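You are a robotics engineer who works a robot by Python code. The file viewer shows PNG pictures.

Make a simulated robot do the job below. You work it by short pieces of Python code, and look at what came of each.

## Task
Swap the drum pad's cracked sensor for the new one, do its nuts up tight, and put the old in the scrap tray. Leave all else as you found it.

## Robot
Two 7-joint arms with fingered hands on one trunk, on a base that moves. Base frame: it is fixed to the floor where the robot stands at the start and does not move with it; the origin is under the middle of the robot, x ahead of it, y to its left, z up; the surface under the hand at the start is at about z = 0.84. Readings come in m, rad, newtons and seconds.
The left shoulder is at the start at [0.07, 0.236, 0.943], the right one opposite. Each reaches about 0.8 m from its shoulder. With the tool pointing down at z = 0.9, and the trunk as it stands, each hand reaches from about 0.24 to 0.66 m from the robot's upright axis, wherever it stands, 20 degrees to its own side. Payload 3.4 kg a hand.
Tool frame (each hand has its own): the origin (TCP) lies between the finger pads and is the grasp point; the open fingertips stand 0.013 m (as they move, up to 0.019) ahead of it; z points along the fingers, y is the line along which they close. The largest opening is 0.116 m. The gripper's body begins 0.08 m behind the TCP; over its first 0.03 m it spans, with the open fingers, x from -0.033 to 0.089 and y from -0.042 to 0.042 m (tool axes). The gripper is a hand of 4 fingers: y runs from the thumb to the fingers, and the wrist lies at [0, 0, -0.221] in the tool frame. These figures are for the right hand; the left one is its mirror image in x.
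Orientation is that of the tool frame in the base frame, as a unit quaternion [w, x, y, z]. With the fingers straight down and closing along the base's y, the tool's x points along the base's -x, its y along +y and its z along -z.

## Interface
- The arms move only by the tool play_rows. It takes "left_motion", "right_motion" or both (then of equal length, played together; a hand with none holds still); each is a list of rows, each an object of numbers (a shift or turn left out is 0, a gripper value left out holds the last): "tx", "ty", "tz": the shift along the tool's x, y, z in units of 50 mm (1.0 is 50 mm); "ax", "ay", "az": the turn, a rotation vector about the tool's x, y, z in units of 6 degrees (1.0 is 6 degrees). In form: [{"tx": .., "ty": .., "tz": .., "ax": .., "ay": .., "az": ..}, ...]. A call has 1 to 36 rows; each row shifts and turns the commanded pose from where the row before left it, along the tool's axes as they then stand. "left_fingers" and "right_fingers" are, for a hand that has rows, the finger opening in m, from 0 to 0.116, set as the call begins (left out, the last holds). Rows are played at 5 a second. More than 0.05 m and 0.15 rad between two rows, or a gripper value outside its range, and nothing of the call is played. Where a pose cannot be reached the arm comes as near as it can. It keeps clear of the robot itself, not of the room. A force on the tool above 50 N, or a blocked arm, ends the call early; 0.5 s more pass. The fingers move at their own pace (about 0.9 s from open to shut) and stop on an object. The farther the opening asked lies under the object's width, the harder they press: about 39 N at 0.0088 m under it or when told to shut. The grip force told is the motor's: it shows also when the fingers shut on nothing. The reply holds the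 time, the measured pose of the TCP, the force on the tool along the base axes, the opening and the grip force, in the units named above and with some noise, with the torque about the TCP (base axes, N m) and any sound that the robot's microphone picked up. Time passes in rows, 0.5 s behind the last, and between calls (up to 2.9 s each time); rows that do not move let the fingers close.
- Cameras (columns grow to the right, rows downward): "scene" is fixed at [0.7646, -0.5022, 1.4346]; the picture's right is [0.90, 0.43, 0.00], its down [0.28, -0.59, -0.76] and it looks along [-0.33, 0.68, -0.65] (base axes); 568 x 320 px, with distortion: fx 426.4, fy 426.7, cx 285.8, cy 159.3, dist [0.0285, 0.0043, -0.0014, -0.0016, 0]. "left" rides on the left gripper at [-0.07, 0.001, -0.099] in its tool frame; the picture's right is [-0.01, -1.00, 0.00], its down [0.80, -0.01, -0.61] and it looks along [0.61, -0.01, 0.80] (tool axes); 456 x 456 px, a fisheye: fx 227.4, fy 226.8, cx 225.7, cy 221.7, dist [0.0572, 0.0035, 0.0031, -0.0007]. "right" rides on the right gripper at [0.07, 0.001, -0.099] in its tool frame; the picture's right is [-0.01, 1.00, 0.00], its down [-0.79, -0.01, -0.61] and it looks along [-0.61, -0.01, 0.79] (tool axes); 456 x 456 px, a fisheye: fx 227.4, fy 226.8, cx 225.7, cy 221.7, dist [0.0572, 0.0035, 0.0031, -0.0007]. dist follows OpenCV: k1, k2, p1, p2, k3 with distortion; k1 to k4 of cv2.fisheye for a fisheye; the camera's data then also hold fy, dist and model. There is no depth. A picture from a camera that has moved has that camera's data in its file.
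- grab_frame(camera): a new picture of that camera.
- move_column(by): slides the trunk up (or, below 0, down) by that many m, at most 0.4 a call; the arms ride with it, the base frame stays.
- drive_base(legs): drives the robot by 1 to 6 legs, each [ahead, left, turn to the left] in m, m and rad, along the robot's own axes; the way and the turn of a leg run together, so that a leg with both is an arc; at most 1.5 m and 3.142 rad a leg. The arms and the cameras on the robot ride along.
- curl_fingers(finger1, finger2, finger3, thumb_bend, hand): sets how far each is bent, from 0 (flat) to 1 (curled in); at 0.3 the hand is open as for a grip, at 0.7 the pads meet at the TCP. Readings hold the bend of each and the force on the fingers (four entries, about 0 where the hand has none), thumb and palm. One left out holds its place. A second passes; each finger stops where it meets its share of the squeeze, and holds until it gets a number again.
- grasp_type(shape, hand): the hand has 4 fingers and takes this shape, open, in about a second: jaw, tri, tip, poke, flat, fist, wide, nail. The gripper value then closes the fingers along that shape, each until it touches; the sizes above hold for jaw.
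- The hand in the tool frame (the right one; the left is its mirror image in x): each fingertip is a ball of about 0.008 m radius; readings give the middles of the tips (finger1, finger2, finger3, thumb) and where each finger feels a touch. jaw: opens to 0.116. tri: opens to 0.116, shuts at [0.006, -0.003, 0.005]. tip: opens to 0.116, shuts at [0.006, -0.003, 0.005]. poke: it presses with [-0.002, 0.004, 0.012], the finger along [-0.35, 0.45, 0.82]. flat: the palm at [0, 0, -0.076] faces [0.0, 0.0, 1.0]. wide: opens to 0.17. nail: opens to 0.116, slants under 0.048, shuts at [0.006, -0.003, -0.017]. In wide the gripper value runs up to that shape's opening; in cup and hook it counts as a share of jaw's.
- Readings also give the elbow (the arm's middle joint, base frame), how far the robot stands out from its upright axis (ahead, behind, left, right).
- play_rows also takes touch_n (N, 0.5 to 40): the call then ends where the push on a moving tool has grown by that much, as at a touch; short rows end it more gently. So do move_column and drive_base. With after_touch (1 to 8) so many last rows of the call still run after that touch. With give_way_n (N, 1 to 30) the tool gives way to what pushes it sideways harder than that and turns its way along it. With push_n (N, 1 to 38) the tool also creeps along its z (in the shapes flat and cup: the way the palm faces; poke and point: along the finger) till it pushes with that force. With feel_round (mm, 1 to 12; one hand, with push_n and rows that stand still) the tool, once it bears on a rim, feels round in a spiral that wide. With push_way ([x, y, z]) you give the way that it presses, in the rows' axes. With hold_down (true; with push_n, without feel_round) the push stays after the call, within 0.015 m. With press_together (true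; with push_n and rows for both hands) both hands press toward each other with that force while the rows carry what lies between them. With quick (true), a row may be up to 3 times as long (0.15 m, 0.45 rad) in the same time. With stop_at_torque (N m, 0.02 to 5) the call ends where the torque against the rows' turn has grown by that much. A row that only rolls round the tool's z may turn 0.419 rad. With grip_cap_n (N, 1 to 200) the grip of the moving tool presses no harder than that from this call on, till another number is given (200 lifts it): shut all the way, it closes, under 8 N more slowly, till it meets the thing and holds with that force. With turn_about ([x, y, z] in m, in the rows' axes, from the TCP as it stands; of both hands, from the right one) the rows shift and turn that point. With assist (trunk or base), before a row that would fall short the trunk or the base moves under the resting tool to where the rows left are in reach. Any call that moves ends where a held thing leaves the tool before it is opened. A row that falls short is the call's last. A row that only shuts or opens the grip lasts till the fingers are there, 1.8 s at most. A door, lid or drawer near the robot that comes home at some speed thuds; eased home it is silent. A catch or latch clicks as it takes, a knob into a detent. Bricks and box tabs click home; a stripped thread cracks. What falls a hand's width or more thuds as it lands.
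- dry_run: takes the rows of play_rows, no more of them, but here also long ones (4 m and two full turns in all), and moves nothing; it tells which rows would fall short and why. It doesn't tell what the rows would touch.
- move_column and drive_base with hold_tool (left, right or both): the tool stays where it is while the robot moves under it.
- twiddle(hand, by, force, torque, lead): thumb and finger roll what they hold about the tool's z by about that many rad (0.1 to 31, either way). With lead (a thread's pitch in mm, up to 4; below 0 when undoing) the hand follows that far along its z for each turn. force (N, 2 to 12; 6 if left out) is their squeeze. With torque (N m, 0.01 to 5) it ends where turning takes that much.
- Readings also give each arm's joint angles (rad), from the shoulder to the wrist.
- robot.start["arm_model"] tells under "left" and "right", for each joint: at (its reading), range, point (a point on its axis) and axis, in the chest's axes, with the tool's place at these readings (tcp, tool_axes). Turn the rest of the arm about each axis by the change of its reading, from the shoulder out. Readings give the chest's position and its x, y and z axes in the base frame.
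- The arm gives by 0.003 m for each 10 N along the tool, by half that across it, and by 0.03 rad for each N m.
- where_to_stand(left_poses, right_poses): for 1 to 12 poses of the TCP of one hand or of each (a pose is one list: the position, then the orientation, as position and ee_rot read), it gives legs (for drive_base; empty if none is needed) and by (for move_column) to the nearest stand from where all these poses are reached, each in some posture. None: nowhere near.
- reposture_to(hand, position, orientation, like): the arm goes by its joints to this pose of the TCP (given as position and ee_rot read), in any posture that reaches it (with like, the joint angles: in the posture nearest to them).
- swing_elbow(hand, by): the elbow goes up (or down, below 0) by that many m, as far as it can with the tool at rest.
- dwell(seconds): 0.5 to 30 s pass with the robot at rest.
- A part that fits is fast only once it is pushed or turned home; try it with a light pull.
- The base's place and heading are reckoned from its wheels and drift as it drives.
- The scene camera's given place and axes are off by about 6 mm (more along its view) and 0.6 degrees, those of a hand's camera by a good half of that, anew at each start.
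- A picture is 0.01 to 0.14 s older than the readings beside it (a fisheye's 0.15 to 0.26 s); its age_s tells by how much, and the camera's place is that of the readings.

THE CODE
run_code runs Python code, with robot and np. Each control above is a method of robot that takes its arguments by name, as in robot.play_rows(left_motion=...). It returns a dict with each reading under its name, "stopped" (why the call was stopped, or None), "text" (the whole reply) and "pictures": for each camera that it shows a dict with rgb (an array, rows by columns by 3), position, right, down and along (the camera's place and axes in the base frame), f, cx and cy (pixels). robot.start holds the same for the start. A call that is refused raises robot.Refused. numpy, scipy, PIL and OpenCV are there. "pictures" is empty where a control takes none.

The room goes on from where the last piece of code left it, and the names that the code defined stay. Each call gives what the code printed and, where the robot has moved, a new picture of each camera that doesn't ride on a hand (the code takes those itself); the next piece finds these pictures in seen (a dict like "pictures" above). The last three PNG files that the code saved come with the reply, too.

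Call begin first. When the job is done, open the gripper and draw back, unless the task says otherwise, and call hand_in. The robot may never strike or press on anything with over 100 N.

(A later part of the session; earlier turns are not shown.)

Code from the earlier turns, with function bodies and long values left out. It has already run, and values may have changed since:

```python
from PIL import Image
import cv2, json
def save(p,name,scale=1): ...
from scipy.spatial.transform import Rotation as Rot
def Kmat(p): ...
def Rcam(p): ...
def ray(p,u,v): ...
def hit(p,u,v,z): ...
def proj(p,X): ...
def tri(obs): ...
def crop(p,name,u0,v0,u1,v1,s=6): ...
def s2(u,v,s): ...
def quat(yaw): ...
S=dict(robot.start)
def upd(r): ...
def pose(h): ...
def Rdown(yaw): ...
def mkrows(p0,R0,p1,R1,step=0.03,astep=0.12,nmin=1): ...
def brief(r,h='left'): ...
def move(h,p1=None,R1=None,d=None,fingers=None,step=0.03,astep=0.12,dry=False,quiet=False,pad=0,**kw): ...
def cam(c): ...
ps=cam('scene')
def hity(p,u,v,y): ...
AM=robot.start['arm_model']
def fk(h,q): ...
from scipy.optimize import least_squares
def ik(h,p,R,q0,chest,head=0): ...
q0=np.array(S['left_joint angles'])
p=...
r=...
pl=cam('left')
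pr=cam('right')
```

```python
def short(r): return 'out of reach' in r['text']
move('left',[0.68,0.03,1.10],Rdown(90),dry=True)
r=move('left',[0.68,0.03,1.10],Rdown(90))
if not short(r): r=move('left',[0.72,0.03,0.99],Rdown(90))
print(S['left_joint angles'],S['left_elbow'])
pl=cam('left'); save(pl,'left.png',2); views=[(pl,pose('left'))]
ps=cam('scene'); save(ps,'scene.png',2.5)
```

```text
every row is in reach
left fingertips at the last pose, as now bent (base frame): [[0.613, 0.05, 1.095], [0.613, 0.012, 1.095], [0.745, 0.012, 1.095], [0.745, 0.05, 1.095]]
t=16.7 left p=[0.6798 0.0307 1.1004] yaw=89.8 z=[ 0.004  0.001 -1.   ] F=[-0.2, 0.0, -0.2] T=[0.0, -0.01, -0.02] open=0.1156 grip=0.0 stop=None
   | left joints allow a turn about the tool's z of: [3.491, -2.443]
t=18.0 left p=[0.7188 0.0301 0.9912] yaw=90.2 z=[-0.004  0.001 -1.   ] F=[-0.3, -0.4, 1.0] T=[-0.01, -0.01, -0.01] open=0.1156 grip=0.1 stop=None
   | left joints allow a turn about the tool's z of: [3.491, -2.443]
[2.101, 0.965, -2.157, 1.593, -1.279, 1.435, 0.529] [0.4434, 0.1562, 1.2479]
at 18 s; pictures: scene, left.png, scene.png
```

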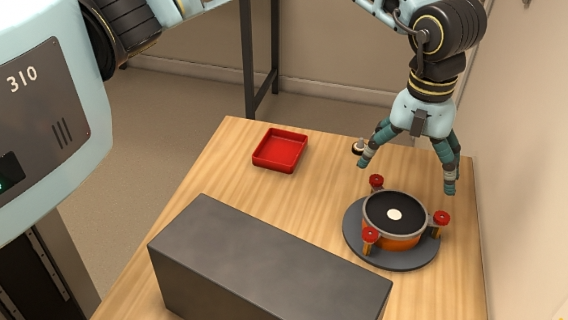

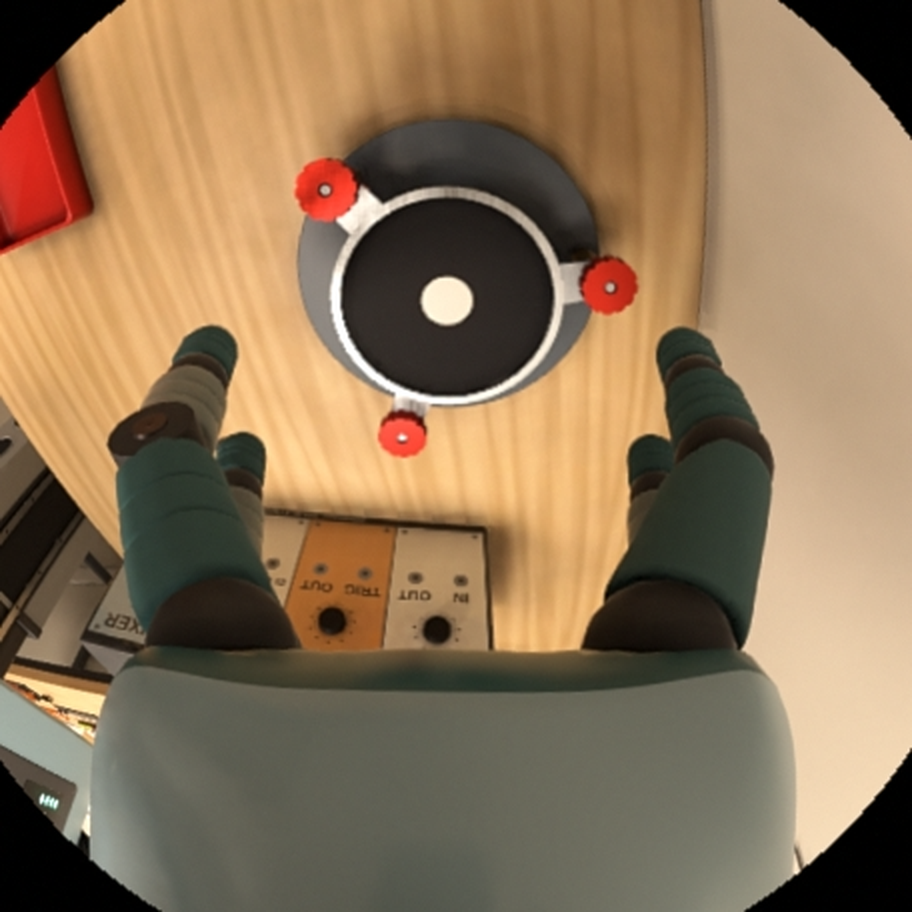

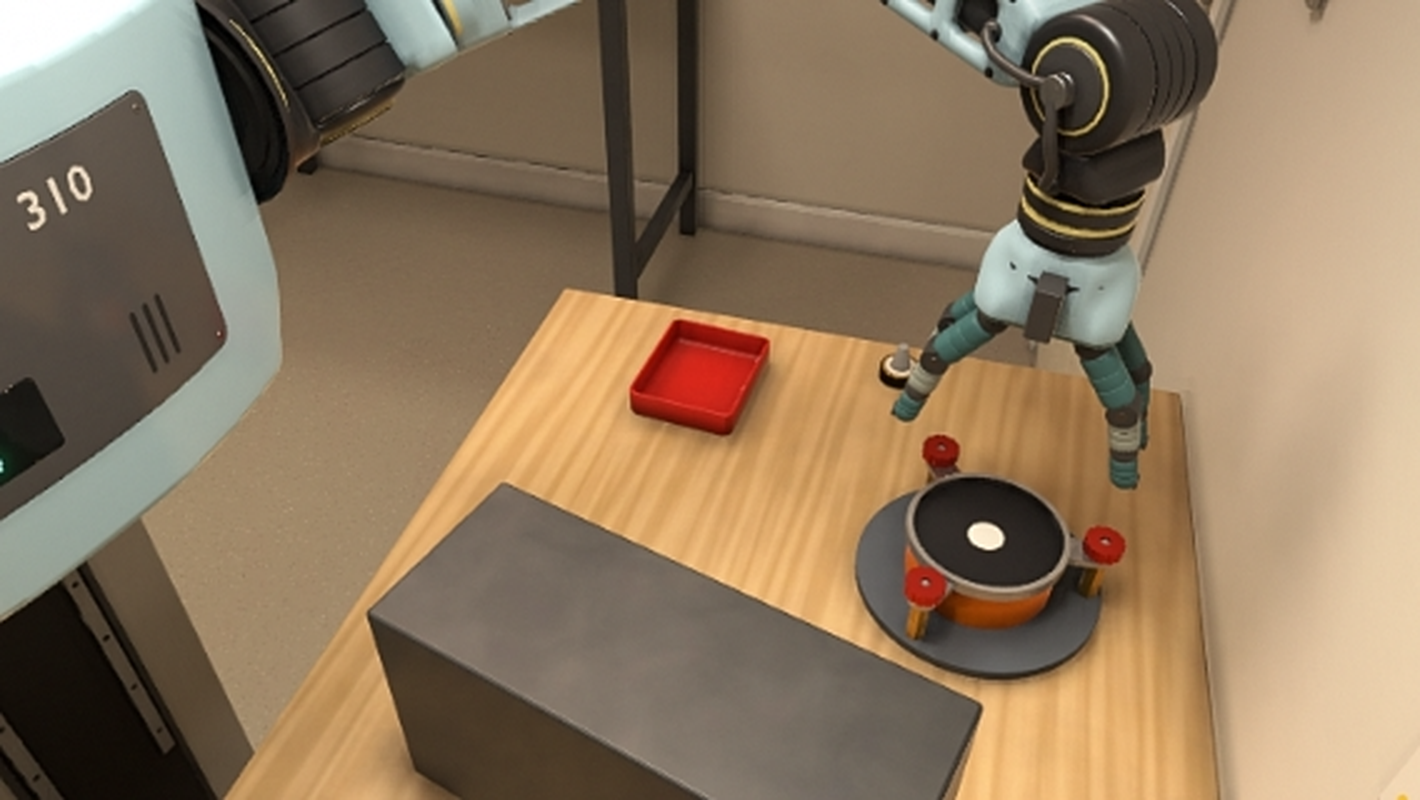

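```python
r=upd(robot.grasp_type(shape='tip',hand='left')); print(r['text'])
for op in (0.04,0.024):
    r=move('left',fingers=op,pad=4); print(S['left_fingertips'],S['left_bend'])
pl=cam('left'); save(pl,'left.png',2)
ps=cam('scene'); crop(ps,'c1.png',340,60,500,280,4)
r=upd(robot.grasp_type(shape='nail',hand='left'))
for op in (0.04,0.024):
    r=move('left',fingers=op,pad=4); print(S['left_fingertips'],S['left_bend'])
pl=cam('left'); save(pl,'left2.png',2)
```

```text
time_s: 18.9
left_position: [0.7191, 0.0302, 0.9914]
left_ee_rot: [0.0, 0.709, -0.705, 0.0]
left_force: [0.6, -0.5, 0.6]
left_torque: [-0.01, 0.02, 0.01]
left_opening: 0.1156
left_grasp_force: 0.1
left_shape: tip
left_bend: [0.3, 0.3, 0.3, 0.3]
left_finger forces: [0.0, 0.1, 0.0, 0.0, 0.0, 0.0]
left_fingertips: [[-0.0195, 0.0658, 0.0049], [0.0191, 0.0655, 0.0047], [0.019, -0.0662, 0.0041], [-0.0191, -0.0658, 0.005]]
left_joint angles: [2.103, 0.965, -2.157, 1.593, -1.279, 1.433, 0.531]
left_elbow: [0.4404, 0.1586, 1.2473]
right_position: [0.5322, -0.6164, 1.2087]
right_ee_rot: [0.04, -0.038, 0.998, 0.01]
right_force: [-1.0, 0.9, 0.8]
right_torque: [-0.01, 0.02, 0.0]
right_opening: 0.1159
right_grasp_force: 0.1
right_shape: jaw
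right_bend: [0.3, 0.3, 0.3, 0.3]
right_finger forces: [0.1, 0.1, 0.1, 0.1, 0.1, 0.1]
right_fingertips: [[0.019, 0.0662, 0.0046], [-0.0194, 0.0653, 0.0047], [-0.0196, -0.0667, 0.0048], [0.0187, -0.0661, 0.0042]]
right_joint angles: [2.969, 1.295, -2.189, 2.005, -0.963, 2.016, 2.246]
right_elbow: [0.3122, -0.7828, 1.2647]
trunk travel left (down, up): [-0.677, 0.263]
robot x, y, heading: [0.2117, -0.2903, -0.004]
stands out: [0.583, 0.263, 0.521, 0.563]
chest position: [0.2129, -0.2885, 1.1702]
chest axes: [[1.0, -0.0029, -0.0021], [0.0029, 1.0, 0.0001], [0.0021, -0.0001, 1.0]]
t=21.3 left p=[0.719  0.0302 0.9913] yaw=90.3 z=[ 0.  0. -1.] F=[0.0, 0.2, 0.0] T=[-0.01, 0.0, 0.0] open=0.0389 grip=0.0 stop=None
   | left joints allow a turn about the tool's z of: [3.491, -2.443]
[[-0.0195, 0.0271, 0.005], [0.0189, 0.0277, 0.0052], [0.0187, -0.0273, 0.0053], [-0.0188, -0.0279, 0.0048]] [0.56, 0.56, 0.56, 0.57]
t=23.1 left p=[0.719  0.0302 0.9914] yaw=90.3 z=[ 0.  0. -1.] F=[-0.9, -0.1, 0.2] T=[0.01, 0.03, 0.0] open=0.0259 grip=0.0 stop=None
   | left joints allow a turn about the tool's z of: [3.491, -2.443]
[[-0.0191, 0.0196, 0.004], [0.0184, 0.0204, 0.0037], [0.0191, -0.019, 0.0038], [-0.0188, -0.0206, 0.0039]] [0.62, 0.62, 0.62, 0.61]
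t=26.4 left p=[0.719  0.0302 0.9914] yaw=90.3 z=[ 0.  0. -1.] F=[-0.3, -1.1, 0.9] T=[0.03, 0.01, 0.0] open=0.0393 grip=0.0 stop=None
   | left joints allow a turn about the tool's z of: [3.491, -2.443]
[[-0.0194, 0.026, -0.016], [0.0185, 0.0265, -0.0163], [0.0191, -0.0266, -0.0161], [-0.0184, -0.0257, -0.0161]] [0.6, 0.6, 0.6, 0.48]
t=28.2 left p=[0.719  0.0302 0.9914] yaw=90.3 z=[ 0.  0. -1.] F=[-0.4, 0.5, 0.4] T=[0.02, 0.0, -0.03] open=0.0237 grip=0.0 stop=None
   | left joints allow a turn about the tool's z of: [3.491, -2.443]
[[-0.0184, 0.0198, -0.0166], [0.0185, 0.0204, -0.0166], [0.0195, -0.02, -0.0169], [-0.0186, -0.0206, -0.0167]] [0.66, 0.66, 0.66, 0.48]
at 28 s; pictures: scene, left.png, c1.png, left2.png
```

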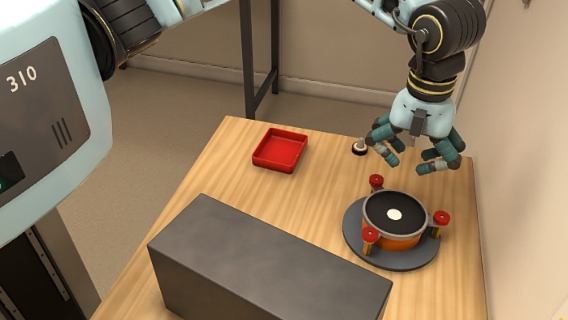

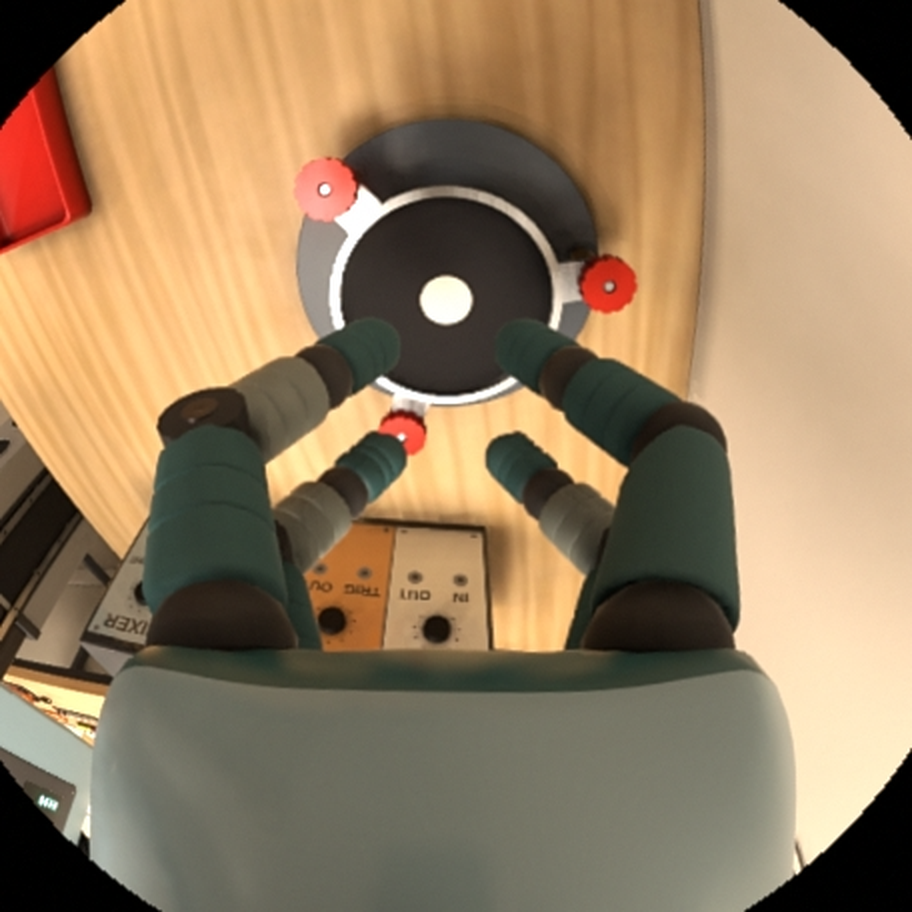

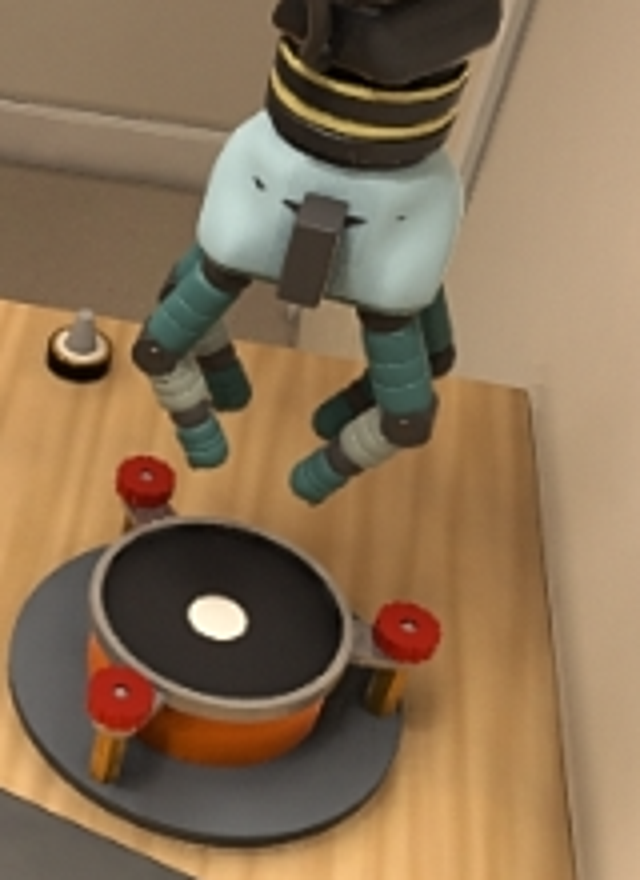

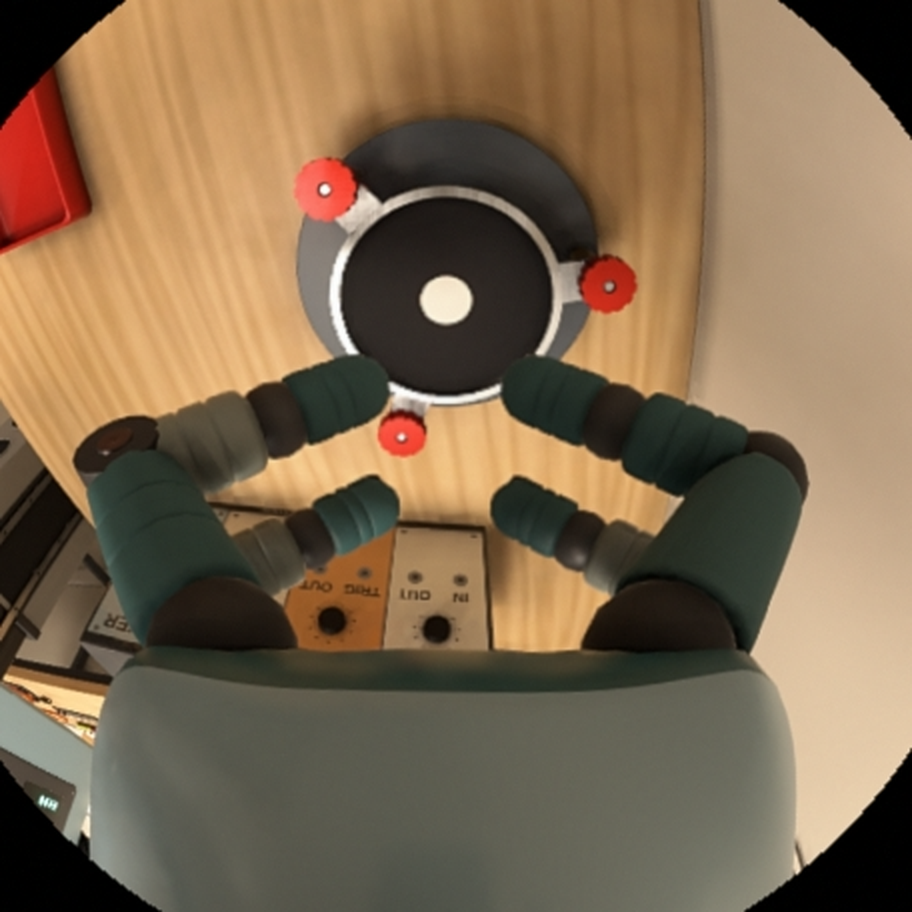

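```python
r=upd(robot.grasp_type(shape='tip',hand='left'))
def snap(name=None,h='left'):
    r=upd(robot.dwell(seconds=0.5))
    p=cam(h); p['tool']=pose(h)
    if name: save(p,name,2)
    return p
views=[]
for (pos,yaw) in [([0.72,0.03,0.96],90),([0.73,0.0,0.96],135),([0.74,0.03,0.96],180),([0.70,0.03,0.96],45),([0.69,0.03,0.96],0),([0.69,0.06,0.97],-45),([0.70,0.06,1.0],-80)]:
    r=move('left',pos,Rdown(yaw),fingers=0.116,astep=0.14,quiet=True)
    if short(r) or r['stopped']: brief(r); break
    views.append(snap())
print(len(views),S['left_joint angles'],S['left_elbow'])
im=np.vstack([np.hstack([v['rgb'] for v in views[:3]]),np.hstack([v['rgb'] for v in views[3:6]])]); Image.fromarray(im).save('m.png')
```

```text
7 [1.984, 1.124, -1.936, 1.656, -1.398, 1.56, -2.466] [0.417, 0.183, 1.2193]
at 46 s; pictures: scene, m.png
```

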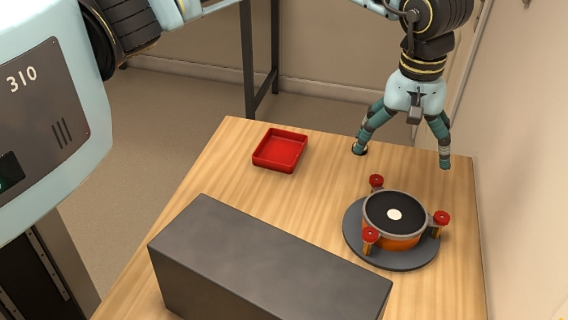

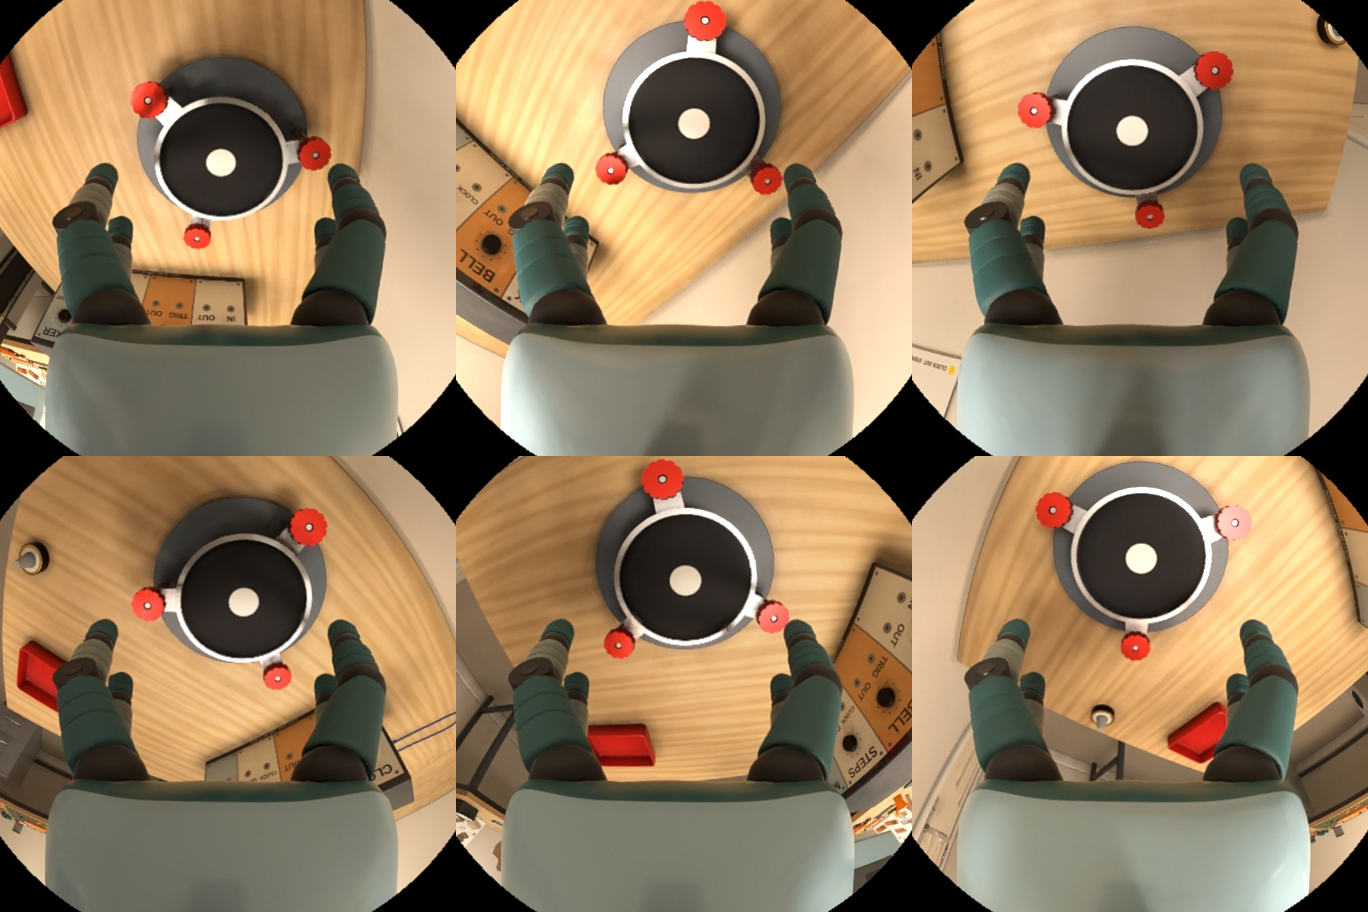

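```python
def stud_px(p,uv,rad=6):
    im=np.asarray(p['rgb']).astype(float)
    u,v=uv
    red=(im[...,0]-(im[...,1]+im[...,2])/2)/(im[...,0]+20)
    yy,xx=np.mgrid[:im.shape[0],:im.shape[1]]
    for it in range(6):
        rr=np.hypot(xx-u,yy-v); ring=np.median(red[(rr>rad)&(rr<rad+2)])
        w=np.clip(ring*0.8-red,0,ring*0.5)*(rr<=rad)
        if w.sum()<=0: return None
        u=(w*xx).sum()/w.sum(); v=(w*yy).sum()/w.sum()
    return np.array([u,v])
def dot_px(p,uv):
    g=np.asarray(p['rgb']).astype(float).mean(2); m=(g>130).astype(np.uint8)
    n,l,st,c=cv2.connectedComponentsWithStats(m); k=l[int(uv[1]),int(uv[0])]
    ys,xs=np.nonzero(l==k); d=np.mean([ray(p,x,y) for x,y in zip(xs[::1],ys[::1])],0)
    return proj(p,np.array(p['position'])+d)[0]
man=[{'A':(148,100),'B':(314,155),'C':(197,238),'D':(221,162)},
{'A':(705-456,20),'B':(767-456,180),'C':(611-456,170),'D':(694-456,123)},
{'A':(1215-912,70),'B':(1150-912,216),'C':(1034-912,111),'D':(1132-912,131)},
{'A':(148,605-456),'B':(309,527-456),'C':(277,678-456),'D':(244,602-456)},
{'A':(619-456,645-456),'B':(662-456,479-456),'C':(773-456,618-456),'D':(685-456,580-456)},
{'A':(1135-912,648-456),'B':(1053-912,510-456),'C':(1234-912,522-456),'D':(1141-912,558-456)}]
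obs=[]
for i,m_ in enumerate(man):
    for k,uv in m_.items():
        q=dot_px(views[i],uv) if k=='D' else stud_px(views[i],uv)
        obs.append((i,k,q))
X0={}
for k in 'ABCD':
    X0[k],e=tri([(views[i],*q) for i,kk,q in obs if kk==k]); print(k,X0[k],e)
for v in views:
    pt,Rt=v['tool']; print(Rt.inv().apply(np.array(v['position'])-pt),Rt.inv().apply(v['along']),Rt.inv().apply(v['right']))
def corr(p,c):
    q=dict(p); Rc=Rcam(p); 
    q['position']=np.array(p['position'])+Rc.T@c[:3]
    Rn=Rot.from_rotvec(c[3:6]).as_matrix()@Rc
    q['right'],q['down'],q['along']=Rn
    return q
def res(x):
    c=x[:6]; P=dict(zip('ABCD',x[6:].reshape(4,3)))
    return np.r_[np.concatenate([(proj(corr(views[i],c),P[k])[0]-q)/0.6 for i,k,q in obs]),c[:3]/0.003,c[3:]/0.006]
s=least_squares(res,np.r_[np.zeros(6),np.concatenate([X0[k] for k in 'ABCD'])],x_scale=1e-3)
CAL=s.x[:6]; print(CAL, s.x[6:].reshape(4,3), np.sqrt(np.mean((s.fun[:-6]*.6)**2)))
print(np.sqrt(np.diag(np.linalg.inv(s.jac.T@s.jac))))
```

```text
A [0.6664 0.0827 0.8891] [2.7, 3.0, 2.7, 1.8, 3.6, 1.8]
B [0.7931 0.0414 0.8889] [2.3, 2.0, 2.1, 1.1, 5.3, 2.1]
C [ 0.6938 -0.0479  0.8883] [1.8, 1.9, 2.8, 1.3, 3.2, 2.1]
D [0.7177 0.0254 0.8721] [2.2, 2.3, 2.6, 1.4, 4.0, 2.0]
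[-0.0698 -0.     -0.0973] [ 0.6062 -0.0057  0.7953] [-0.0109 -1.      0.001 ]
[-0.0685  0.0017 -0.0981] [ 0.6068 -0.0049  0.7948] [-0.0107 -1.      0.0018]
[-0.07    0.0011 -0.0979] [ 0.6065 -0.0048  0.7951] [-0.0094 -1.      0.0011]
[-0.0712  0.0001 -0.0985] [ 0.6077 -0.0047  0.7941] [-0.0077 -1.      0.    ]
[-0.0716  0.0012 -0.0988] [ 0.6068 -0.0074  0.7948] [-0.01   -1.     -0.0015]
[-0.0713  0.0002 -0.0983] [ 0.6071 -0.0069  0.7946] [-0.0102 -1.     -0.0008]
[-0.0706  0.0005 -0.0984] [ 0.6077 -0.0076  0.7941] [-0.0106 -1.     -0.0013]
[ 0.0026  0.0002 -0.0002  0.0048 -0.0011  0.0101] [[ 0.6675  0.0811  0.893 ]
 [ 0.7923  0.0419  0.8923]
 [ 0.6958 -0.0467  0.8923]
 [ 0.7184  0.0254  0.8762]] 0.5788344375143243
[0.0009 0.0019 0.0024 0.0039 0.0046 0.0045 0.0005 0.0005 0.0033 0.0006
 0.0004 0.0033 0.0005 0.0008 0.0034 0.0002 0.0002 0.0034]
at 46 s; pictures: none, as the robot has not moved
```

```python
CP=np.mean([v['tool'][1].inv().apply(np.array(v['position'])-v['tool'][0]) for v in views],0)
CR=Rot.from_matrix(np.array([v['tool'][1].inv().as_matrix()@Rcam(v).T for v in views])).mean()
def fromtool(p):
    q=dict(p); pt,Rt=p['tool']; q['position']=pt+Rt.apply(CP); M=(Rt*CR).as_matrix().T
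    q['right'],q['down'],q['along']=M; return q
def res2(x):
    c=x[:6]; P=dict(zip('ABCD',x[6:].reshape(4,3)))
    return np.r_[np.concatenate([(proj(corr(fromtool(views[i]),c),P[k])[0]-q)/0.6 for i,k,q in obs]),c[:3]/0.003,c[3:]/0.006]
s_=least_squares(res2,s.x,x_scale=1e-3)
print(CP,s_.x[:6], s_.x[6:].reshape(4,3), np.sqrt(np.mean((s_.fun[:-6]*.6)**2)))
tiles=[]
for i,k in [(0,'C'),(2,'B'),(3,'C'),(5,'A'),(0,'A'),(1,'A')]:
    u,v=man[i][k]; im=Image.fromarray(views[i]['rgb']).crop((u-30,v-35,u+30,v+25)).resize((420,420),Image.BICUBIC); tiles.append(np.array(im))
Image.fromarray(np.vstack([np.hstack(tiles[:3]),np.hstack(tiles[3:])])).save('m.png')
```

```text
[-0.0704  0.0007 -0.0982] [ 0.0014  0.0013  0.0011  0.0043 -0.0038  0.0043] [[ 0.6686  0.0805  0.8981]
 [ 0.7888  0.0421  0.8984]
 [ 0.6956 -0.043   0.898 ]
 [ 0.7177  0.0265  0.8824]] 0.32544389104419513
at 46 s; pictures: m.png
```

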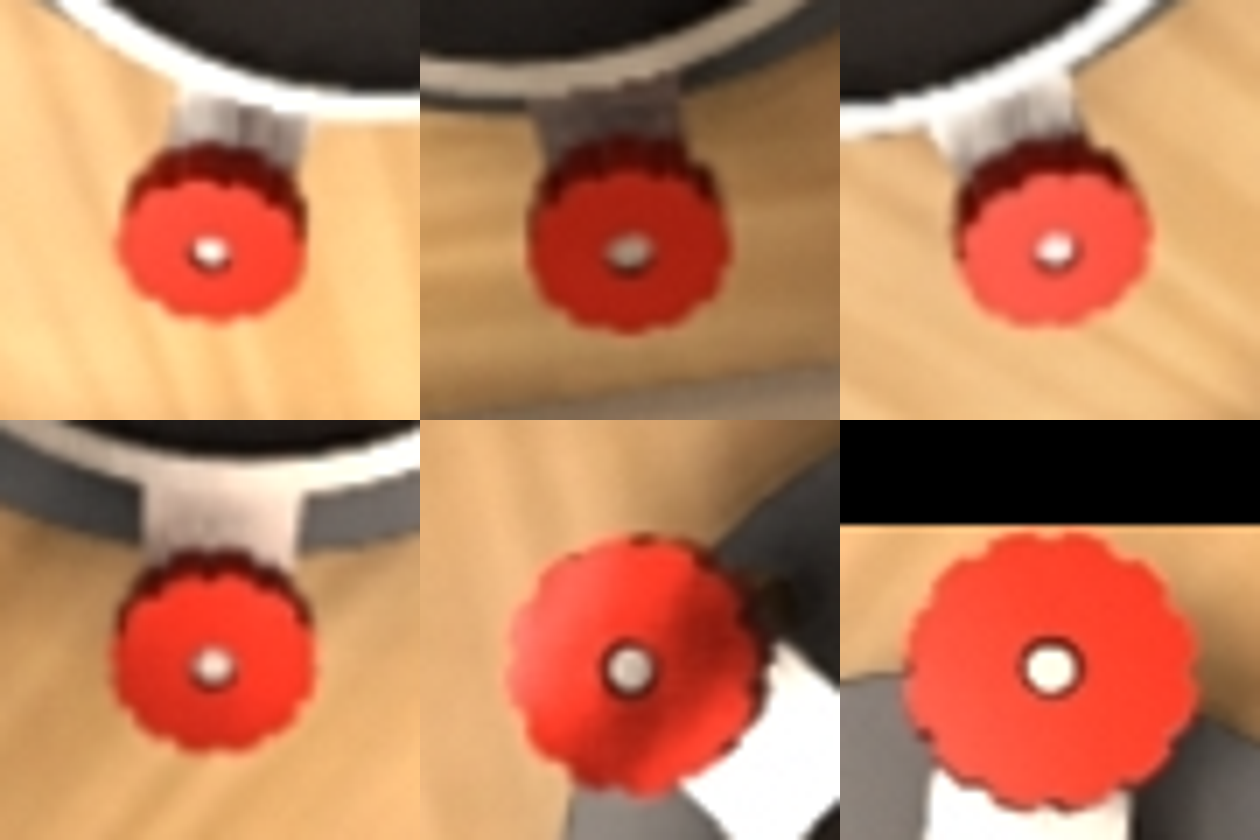

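```python
CAL=s_.x[:6].copy(); PT=dict(zip('ABCD',s_.x[6:].reshape(4,3)))
def C(p): return corr(fromtool(p),CAL)
v=C(views[0])
print('far edge',[hit(v,u,w,0.84) for u,w in [(364,20),(367,100),(365,150)]])
v2=C(views[2]); print('far edge',[hit(v2,u-912,w,0.84) for u,w in [(920,264),(1130,246),(1322,213)]])
def blob_circle(p,uv,z,kind='red',thr=0.35):
    im=np.asarray(p['rgb']).astype(float)
    m=((im[...,0]-im[...,1])/(im[...,0]+10)>0.5)&(im[...,0]>140)
    n,l,st,c=cv2.connectedComponentsWithStats(m.astype(np.uint8))
    k=1+np.argmin([np.hypot(*(c[i]-uv))+(1000 if st[i,4]<80 else 0) for i in range(1,n)])
    cs,_=cv2.findContours((l==k).astype(np.uint8),cv2.RETR_EXTERNAL,cv2.CHAIN_APPROX_NONE)
    P=np.array([hit(p,a,b,z) for a,b in cs[0][:,0]])[:,:2]
    sol=np.linalg.lstsq(np.c_[2*P,np.ones(len(P))],(P**2).sum(1),rcond=None)[0]
    return sol[:2],np.sqrt(sol[2]+sol[:2]@sol[:2])
for i,k in [(1,'A'),(4,'B'),(2,'A'),(3,'B')]:
    print(k,blob_circle(C(views[i]),np.array(man[i][k]),0.898))
r=move('left',[0.66,0.06,1.0],Rdown(90),astep=0.14)
r=move('left',fingers=0.03,pad=4)
r=upd(robot.twiddle(hand='left',by=-1.0)); brief(r); print(S['left_fingertips'],S['left_joint angles'])
```

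```text
far edge [array([0.8425, 0.1594, 0.84  ]), array([0.8596, 0.0851, 0.84  ]), array([0.8721, 0.0323, 0.84  ])]
far edge [array([ 0.954 , -0.4118,  0.84  ]), array([0.8808, 0.0225, 0.84  ]), array([0.8215, 0.2966, 0.84  ])]
A (array([0.6689, 0.0808]), np.float64(0.012415223879929086))
B (array([0.7888, 0.0423]), np.float64(0.012367098448597225))
A (array([0.6688, 0.0802]), np.float64(0.012312629903102484))
B (array([0.789 , 0.0418]), np.float64(0.012314428253253878))
t=51.2 left p=[0.6603 0.0603 1.001 ] yaw=90.2 z=[ 0.    -0.003 -1.   ] F=[-0.9, 0.0, 0.3] T=[-0.01, -0.01, -0.03] open=0.1156 grip=0.0 stop=None
   | left joints allow a turn about the tool's z of: [3.491, -2.443]
t=53.7 left p=[0.6603 0.0604 1.0011] yaw=90.2 z=[ 0.    -0.003 -1.   ] F=[0.2, -0.4, -0.3] T=[0.01, 0.03, -0.01] open=0.0289 grip=0.2 stop=None
   | left joints allow a turn about the tool's z of: [3.491, -2.443]
t=57.2 left p=[0.6603 0.0604 1.0011] yaw=90.2 z=[ 0.    -0.003 -1.   ] F=[-0.3, 0.5, 0.2] T=[-0.04, 0.03, -0.01] open=0.0002 grip=9.0 stop=the jaws are shut, and hold nothing
   | fingers rolled: 0.0
   | strokes: 0
   | stopped: the jaws are shut, and hold nothing
[[-0.0189, 0.0078, 0.005], [0.0187, 0.004, 0.0038], [0.0188, -0.0072, 0.004], [-0.0189, -0.004, 0.0052]] [2.142, 1.237, -2.066, 1.836, -1.386, 1.569, 0.559]
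at 57 s; pictures: scene
```

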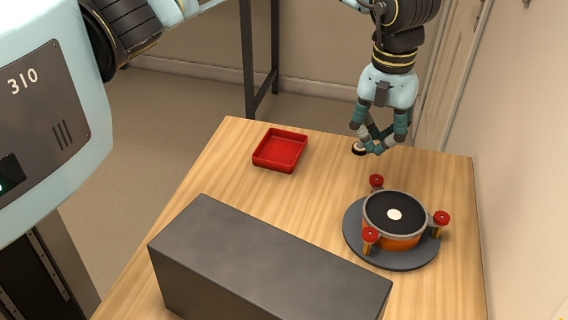

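```python
def tips(h='left'):
    p,R=pose(h); return p+R.apply(np.array(S[h+'_fingertips']))
def pinch_tcp(P,yaw,ox=-0.019):
    # TCP position that puts the middle of the tips of the pair at tool x=ox on P
    return np.array(P)-Rdown(yaw).apply([ox,0,0.005])
r=move('left',[0.57,0.06,0.95],Rdown(90),fingers=0.002)
r=move('left',[0.57,0.06,0.868],Rdown(90))
r=move('left',[0.57,0.06,0.845],step=0.001,touch_n=2.0); print(tips(),S['left_finger forces'])
r=move('left',d=[0,0,0.001],quiet=True,pad=3); print(tips()[:,2],S['left_force'])
r=move('left',[0.57,0.06,0.95],Rdown(90))
```

```text
t=58.6 left p=[0.5699 0.0593 0.9498] yaw=90.2 z=[ 0.    -0.003 -1.   ] F=[0.0, 0.1, 0.2] T=[0.02, 0.05, 0.02] open=0.0002 grip=39.0 stop=None
   | left joints allow a turn about the tool's z of: [3.665, -2.269]
t=59.8 left p=[0.5694 0.0612 0.8665] yaw=90.2 z=[-0.001  0.004 -1.   ] F=[0.3, 0.2, -0.2] T=[0.01, 0.02, 0.01] open=0.0002 grip=39.4 stop=None
   | left joints allow a turn about the tool's z of: [3.665, -2.269]
t=63.6 left p=[0.5695 0.0606 0.8529] yaw=90.2 z=[-0.     0.003 -1.   ] F=[-1.0, 0.7, 0.9] T=[0.02, 0.01, 0.0] open=0.0002 grip=38.8 stop=stopped in row 16 (left hand): the force on the tool changed by as much as was asked; the commanded pose now lies on the row's line, as far along as the tool got
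   | left joints allow a turn about the tool's z of: [3.665, -2.269]
   | stopped in row 16 (left hand): the force on the tool changed by as much as was asked; the commanded pose now lies on the row's line, as far along as the tool got
[[0.5635 0.079  0.8487]
 [0.5656 0.0419 0.849 ]
 [0.5745 0.0419 0.8491]
 [0.5715 0.0804 0.85  ]] [0.0, 0.1, 0.0, 0.1, 0.1, 0.1]
[0.8494 0.8497 0.8498 0.8507] [-0.5, -0.1, 0.2]
t=66.0 left p=[0.5697 0.0586 0.9516] yaw=90.2 z=[ 0.001  0.004 -1.   ] F=[0.0, -1.8, -0.5] T=[-0.02, -0.03, -0.01] open=0.0002 grip=39.0 stop=None
   | left joints allow a turn about the tool's z of: [3.665, -2.269]
at 66 s; pictures: scene
```

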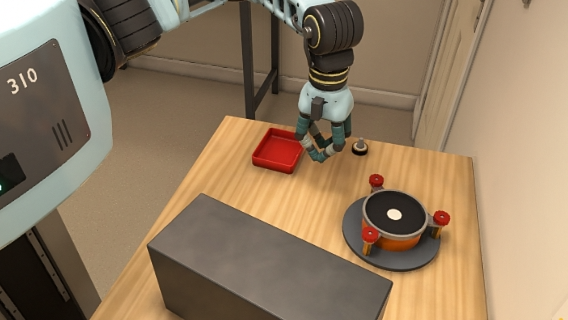

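```python
def goto(p,R,tol=0.0005,n=3,h='left',**kw):
    r=move(h,p,R,quiet=True,**kw)
    if r['stopped'] or short(r): brief(r,h); raise RuntimeError('move ended early')
    for i in range(n):
        p0,R0=pose(h)
        if np.linalg.norm(p0-p)<tol and (R0.inv()*R).magnitude()<0.005: break
        r=move(h,p,R,quiet=True,pad=1)
    brief(r,h); return r
A=PT['A']
goto(pinch_tcp([A[0],A[1],0.945],132,0.019),Rdown(132))
goto(pinch_tcp([A[0],A[1],0.916],132,0.019),Rdown(132))
r=move('left',d=[0,0,-0.018],step=0.0007,touch_n=2.0); print(tips(),S['left_finger forces'])
pl=snap('left.png'); print(S['left_force'],tips())
r=move('left',d=[0,0,0.04])
```

```text
t=69.8 left p=[0.6558 0.0943 0.9514] yaw=131.7 z=[-0.004  0.002 -1.   ] F=[-0.3, -0.3, 0.5] T=[-0.01, -0.04, 0.03] open=0.0002 grip=39.5 stop=None
   | left joints allow a turn about the tool's z of: [4.189, -1.745]
t=72.7 left p=[0.6543 0.0938 0.9216] yaw=132.1 z=[ 0.  0. -1.] F=[-0.2, -0.5, 0.0] T=[-0.07, -0.02, -0.02] open=0.0002 grip=39.3 stop=None
   | left joints allow a turn about the tool's z of: [4.189, -1.745]
t=75.4 left p=[0.6552 0.0938 0.9148] yaw=132.1 z=[ 0.001 -0.003 -1.   ] F=[0.2, -0.5, 0.7] T=[0.03, 0.0, -0.01] open=0.0002 grip=39.3 stop=stopped in row 11 (left hand): the force on the tool changed by as much as was asked; the commanded pose now lies on the row's line, as far along as the tool got
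   | left joints allow a turn about the tool's z of: [4.189, -1.745]
   | stopped in row 11 (left hand): the force on the tool changed by as much as was asked; the commanded pose now lies on the row's line, as far along as the tool got
[[0.6385 0.1035 0.9105]
 [0.6648 0.0772 0.9111]
 [0.6714 0.0832 0.9111]
 [0.6435 0.1099 0.9117]] [0.1, 0.0, 0.0, 0.0, 0.1, 0.0]
[-1.6, -1.0, 0.6] [[0.641  0.1043 0.9112]
 [0.6673 0.078  0.9118]
 [0.6739 0.084  0.9118]
 [0.646  0.1107 0.9124]]
t=76.9 left p=[0.6556 0.0938 0.9564] yaw=131.7 z=[-0.002  0.005 -1.   ] F=[0.4, 0.1, 0.3] T=[-0.06, 0.01, 0.04] open=0.0002 grip=39.1 stop=None
   | left joints allow a turn about the tool's z of: [4.189, -1.745]
at 77 s; pictures: scene, left.png
```

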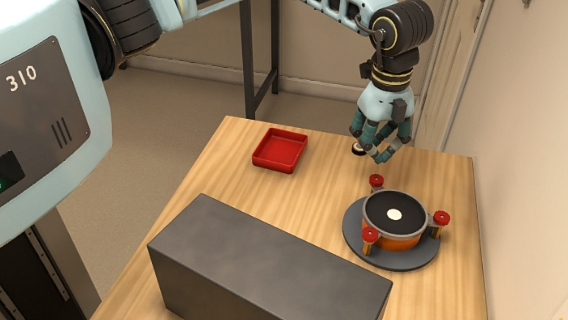

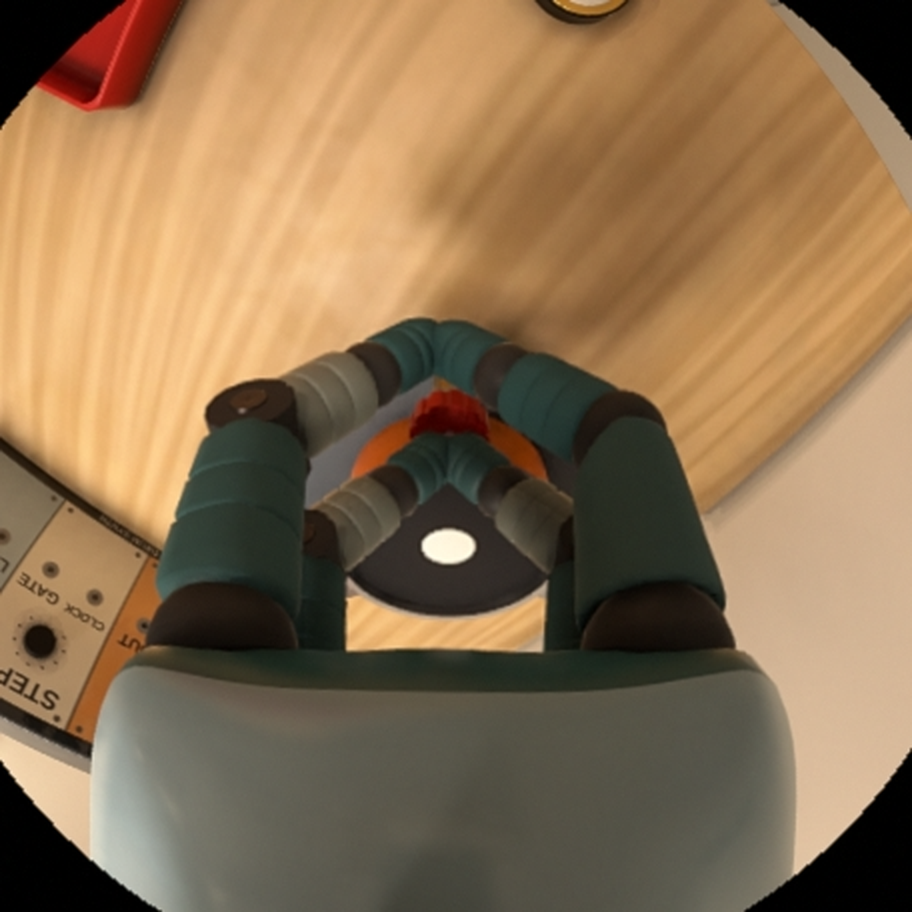

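```python
for i in range(6):
    r=upd(robot.dwell(seconds=0.5)); print(S['left_position'],S['left_force'],S['chest position'])
goto(pinch_tcp([A[0],A[1],0.918],132,0.019),Rdown(132))
for i in range(14):
    r=move('left',d=[0,0,-0.001],quiet=True,pad=3,touch_n=6); print(tips()[1:3].mean(0),S['left_force'],S['left_finger forces'],r['stopped'])
    if S['left_force'][2]>3 or r['stopped']: break
pl=snap('left.png')
r=move('left',d=[0,0,0.04])
```

```text
[0.6555, 0.0937, 0.9566] [-0.6, -0.2, -0.1] [0.2138, -0.2896, 1.172]
[0.6555, 0.0937, 0.9566] [-0.4, -0.1, -0.6] [0.2138, -0.2896, 1.172]
[0.6555, 0.0937, 0.9566] [-0.1, -0.3, 0.0] [0.2138, -0.2896, 1.172]
[0.6555, 0.0937, 0.9566] [-0.8, 0.6, 0.6] [0.2138, -0.2896, 1.172]
[0.6555, 0.0937, 0.9566] [-0.1, -0.8, -0.4] [0.2138, -0.2896, 1.172]
[0.6555, 0.0937, 0.9566] [-0.2, 0.6, -0.9] [0.2138, -0.2896, 1.172]
t=82.4 left p=[0.6558 0.0963 0.9228] yaw=132.1 z=[-0.002 -0.004 -1.   ] F=[0.2, -0.3, -0.2] T=[-0.03, 0.03, 0.0] open=0.0002 grip=39.6 stop=None
   | left joints allow a turn about the tool's z of: [4.189, -1.745]
[0.6684 0.0804 0.9187] [-0.3, 0.3, -0.5] [0.0, 0.0, 0.0, 0.0, 0.0, 0.0] None
[0.6698 0.0828 0.9178] [-0.2, -0.2, 0.1] [0.0, 0.1, 0.1, 0.0, 0.0, 0.0] None
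[0.6697 0.0826 0.9155] [0.8, 0.4, 0.2] [0.0, 0.0, 0.0, 0.0, 0.1, 0.0] None
[0.6689 0.0824 0.9137] [0.4, -0.3, 0.5] [0.0, 0.0, 0.0, 0.0, 0.0, 0.0] None
[0.6687 0.0818 0.9144] [0.1, 0.4, -0.3] [0.1, 0.0, 0.0, 0.1, 0.1, 0.0] None
[0.669  0.0829 0.9137] [-0.1, 0.3, 0.1] [0.0, 0.0, 0.0, 0.0, 0.1, 0.0] None
[0.6682 0.0823 0.912 ] [-0.6, 0.6, -0.1] [0.0, 0.1, 0.0, 0.1, 0.1, 0.1] None
[0.669  0.0815 0.9113] [0.2, 0.6, 1.2] [0.1, 0.0, 0.1, 0.0, 0.0, 0.0] None
[0.669  0.0815 0.9113] [-0.4, 0.9, 3.5] [0.1, 0.1, 0.1, 0.0, 0.0, 0.0] None
t=92.9 left p=[0.6556 0.0958 0.9538] yaw=132.1 z=[-0.002 -0.004 -1.   ] F=[0.3, -0.1, 0.8] T=[0.01, 0.03, -0.02] open=0.0002 grip=39.1 stop=None
   | left joints allow a turn about the tool's z of: [4.189, -1.745]
at 93 s; pictures: scene, left.png
```

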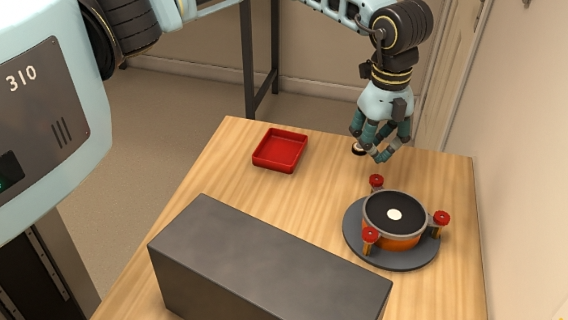

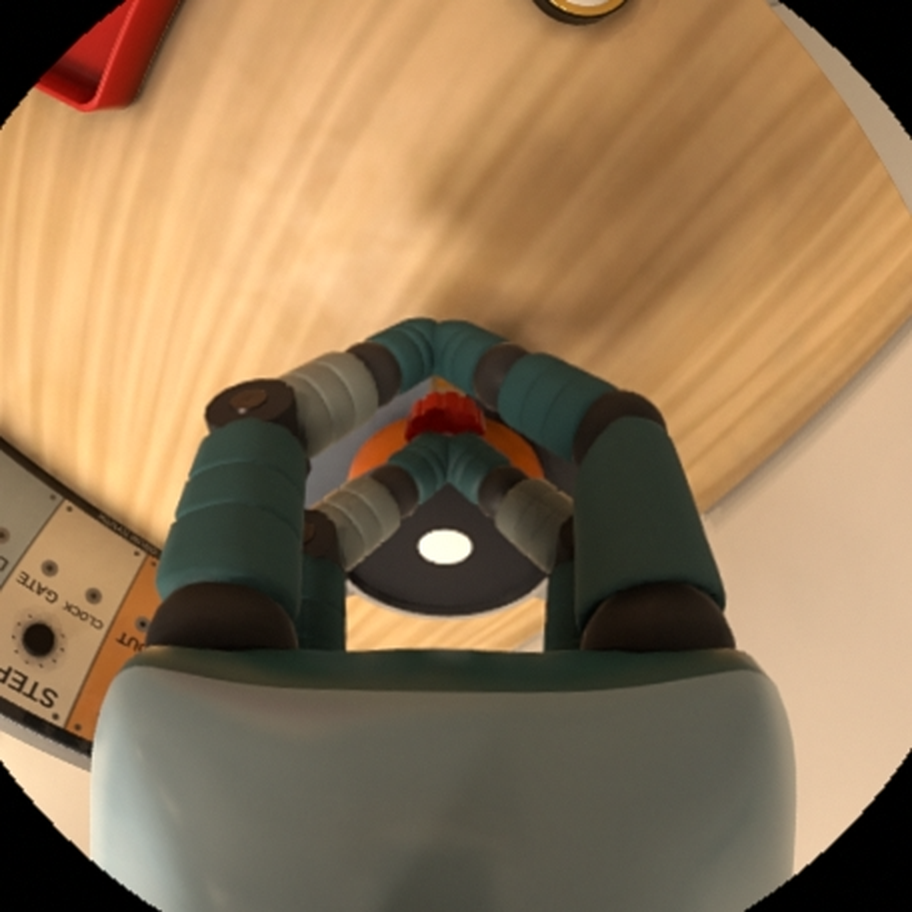

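```python
r=move('left',[0.68,0.06,0.98],Rdown(132),quiet=True)
for (pos,yaw) in [([0.66,0.0,0.97],90),([0.76,0.02,0.97],90),([0.72,0.09,0.97],90),([0.72,0.02,1.08],90),([0.66,0.03,0.96],180),([0.72,0.08,1.0],180)]:
    r=move('left',pos,Rdown(yaw),fingers=0.116,astep=0.14,quiet=True)
    if short(r) or r['stopped']: brief(r); break
    views.append(snap())
im=np.vstack([np.hstack([v['rgb'] for v in views[7:10]]),np.hstack([v['rgb'] for v in views[10:13]])]).copy()
for j,v in enumerate(views[7:13]):
    for k in 'ABCD':
        u,w=proj(C(v),PT[k]+[0,0,0.003])[0]; cv2.circle(im,(int(round(u))+456*(j%3),int(round(w))+456*(j//3)),1,(0,0,255),-1)
Image.fromarray(im).save('m.png')
```

```text
at 107 s; pictures: scene, m.png
```

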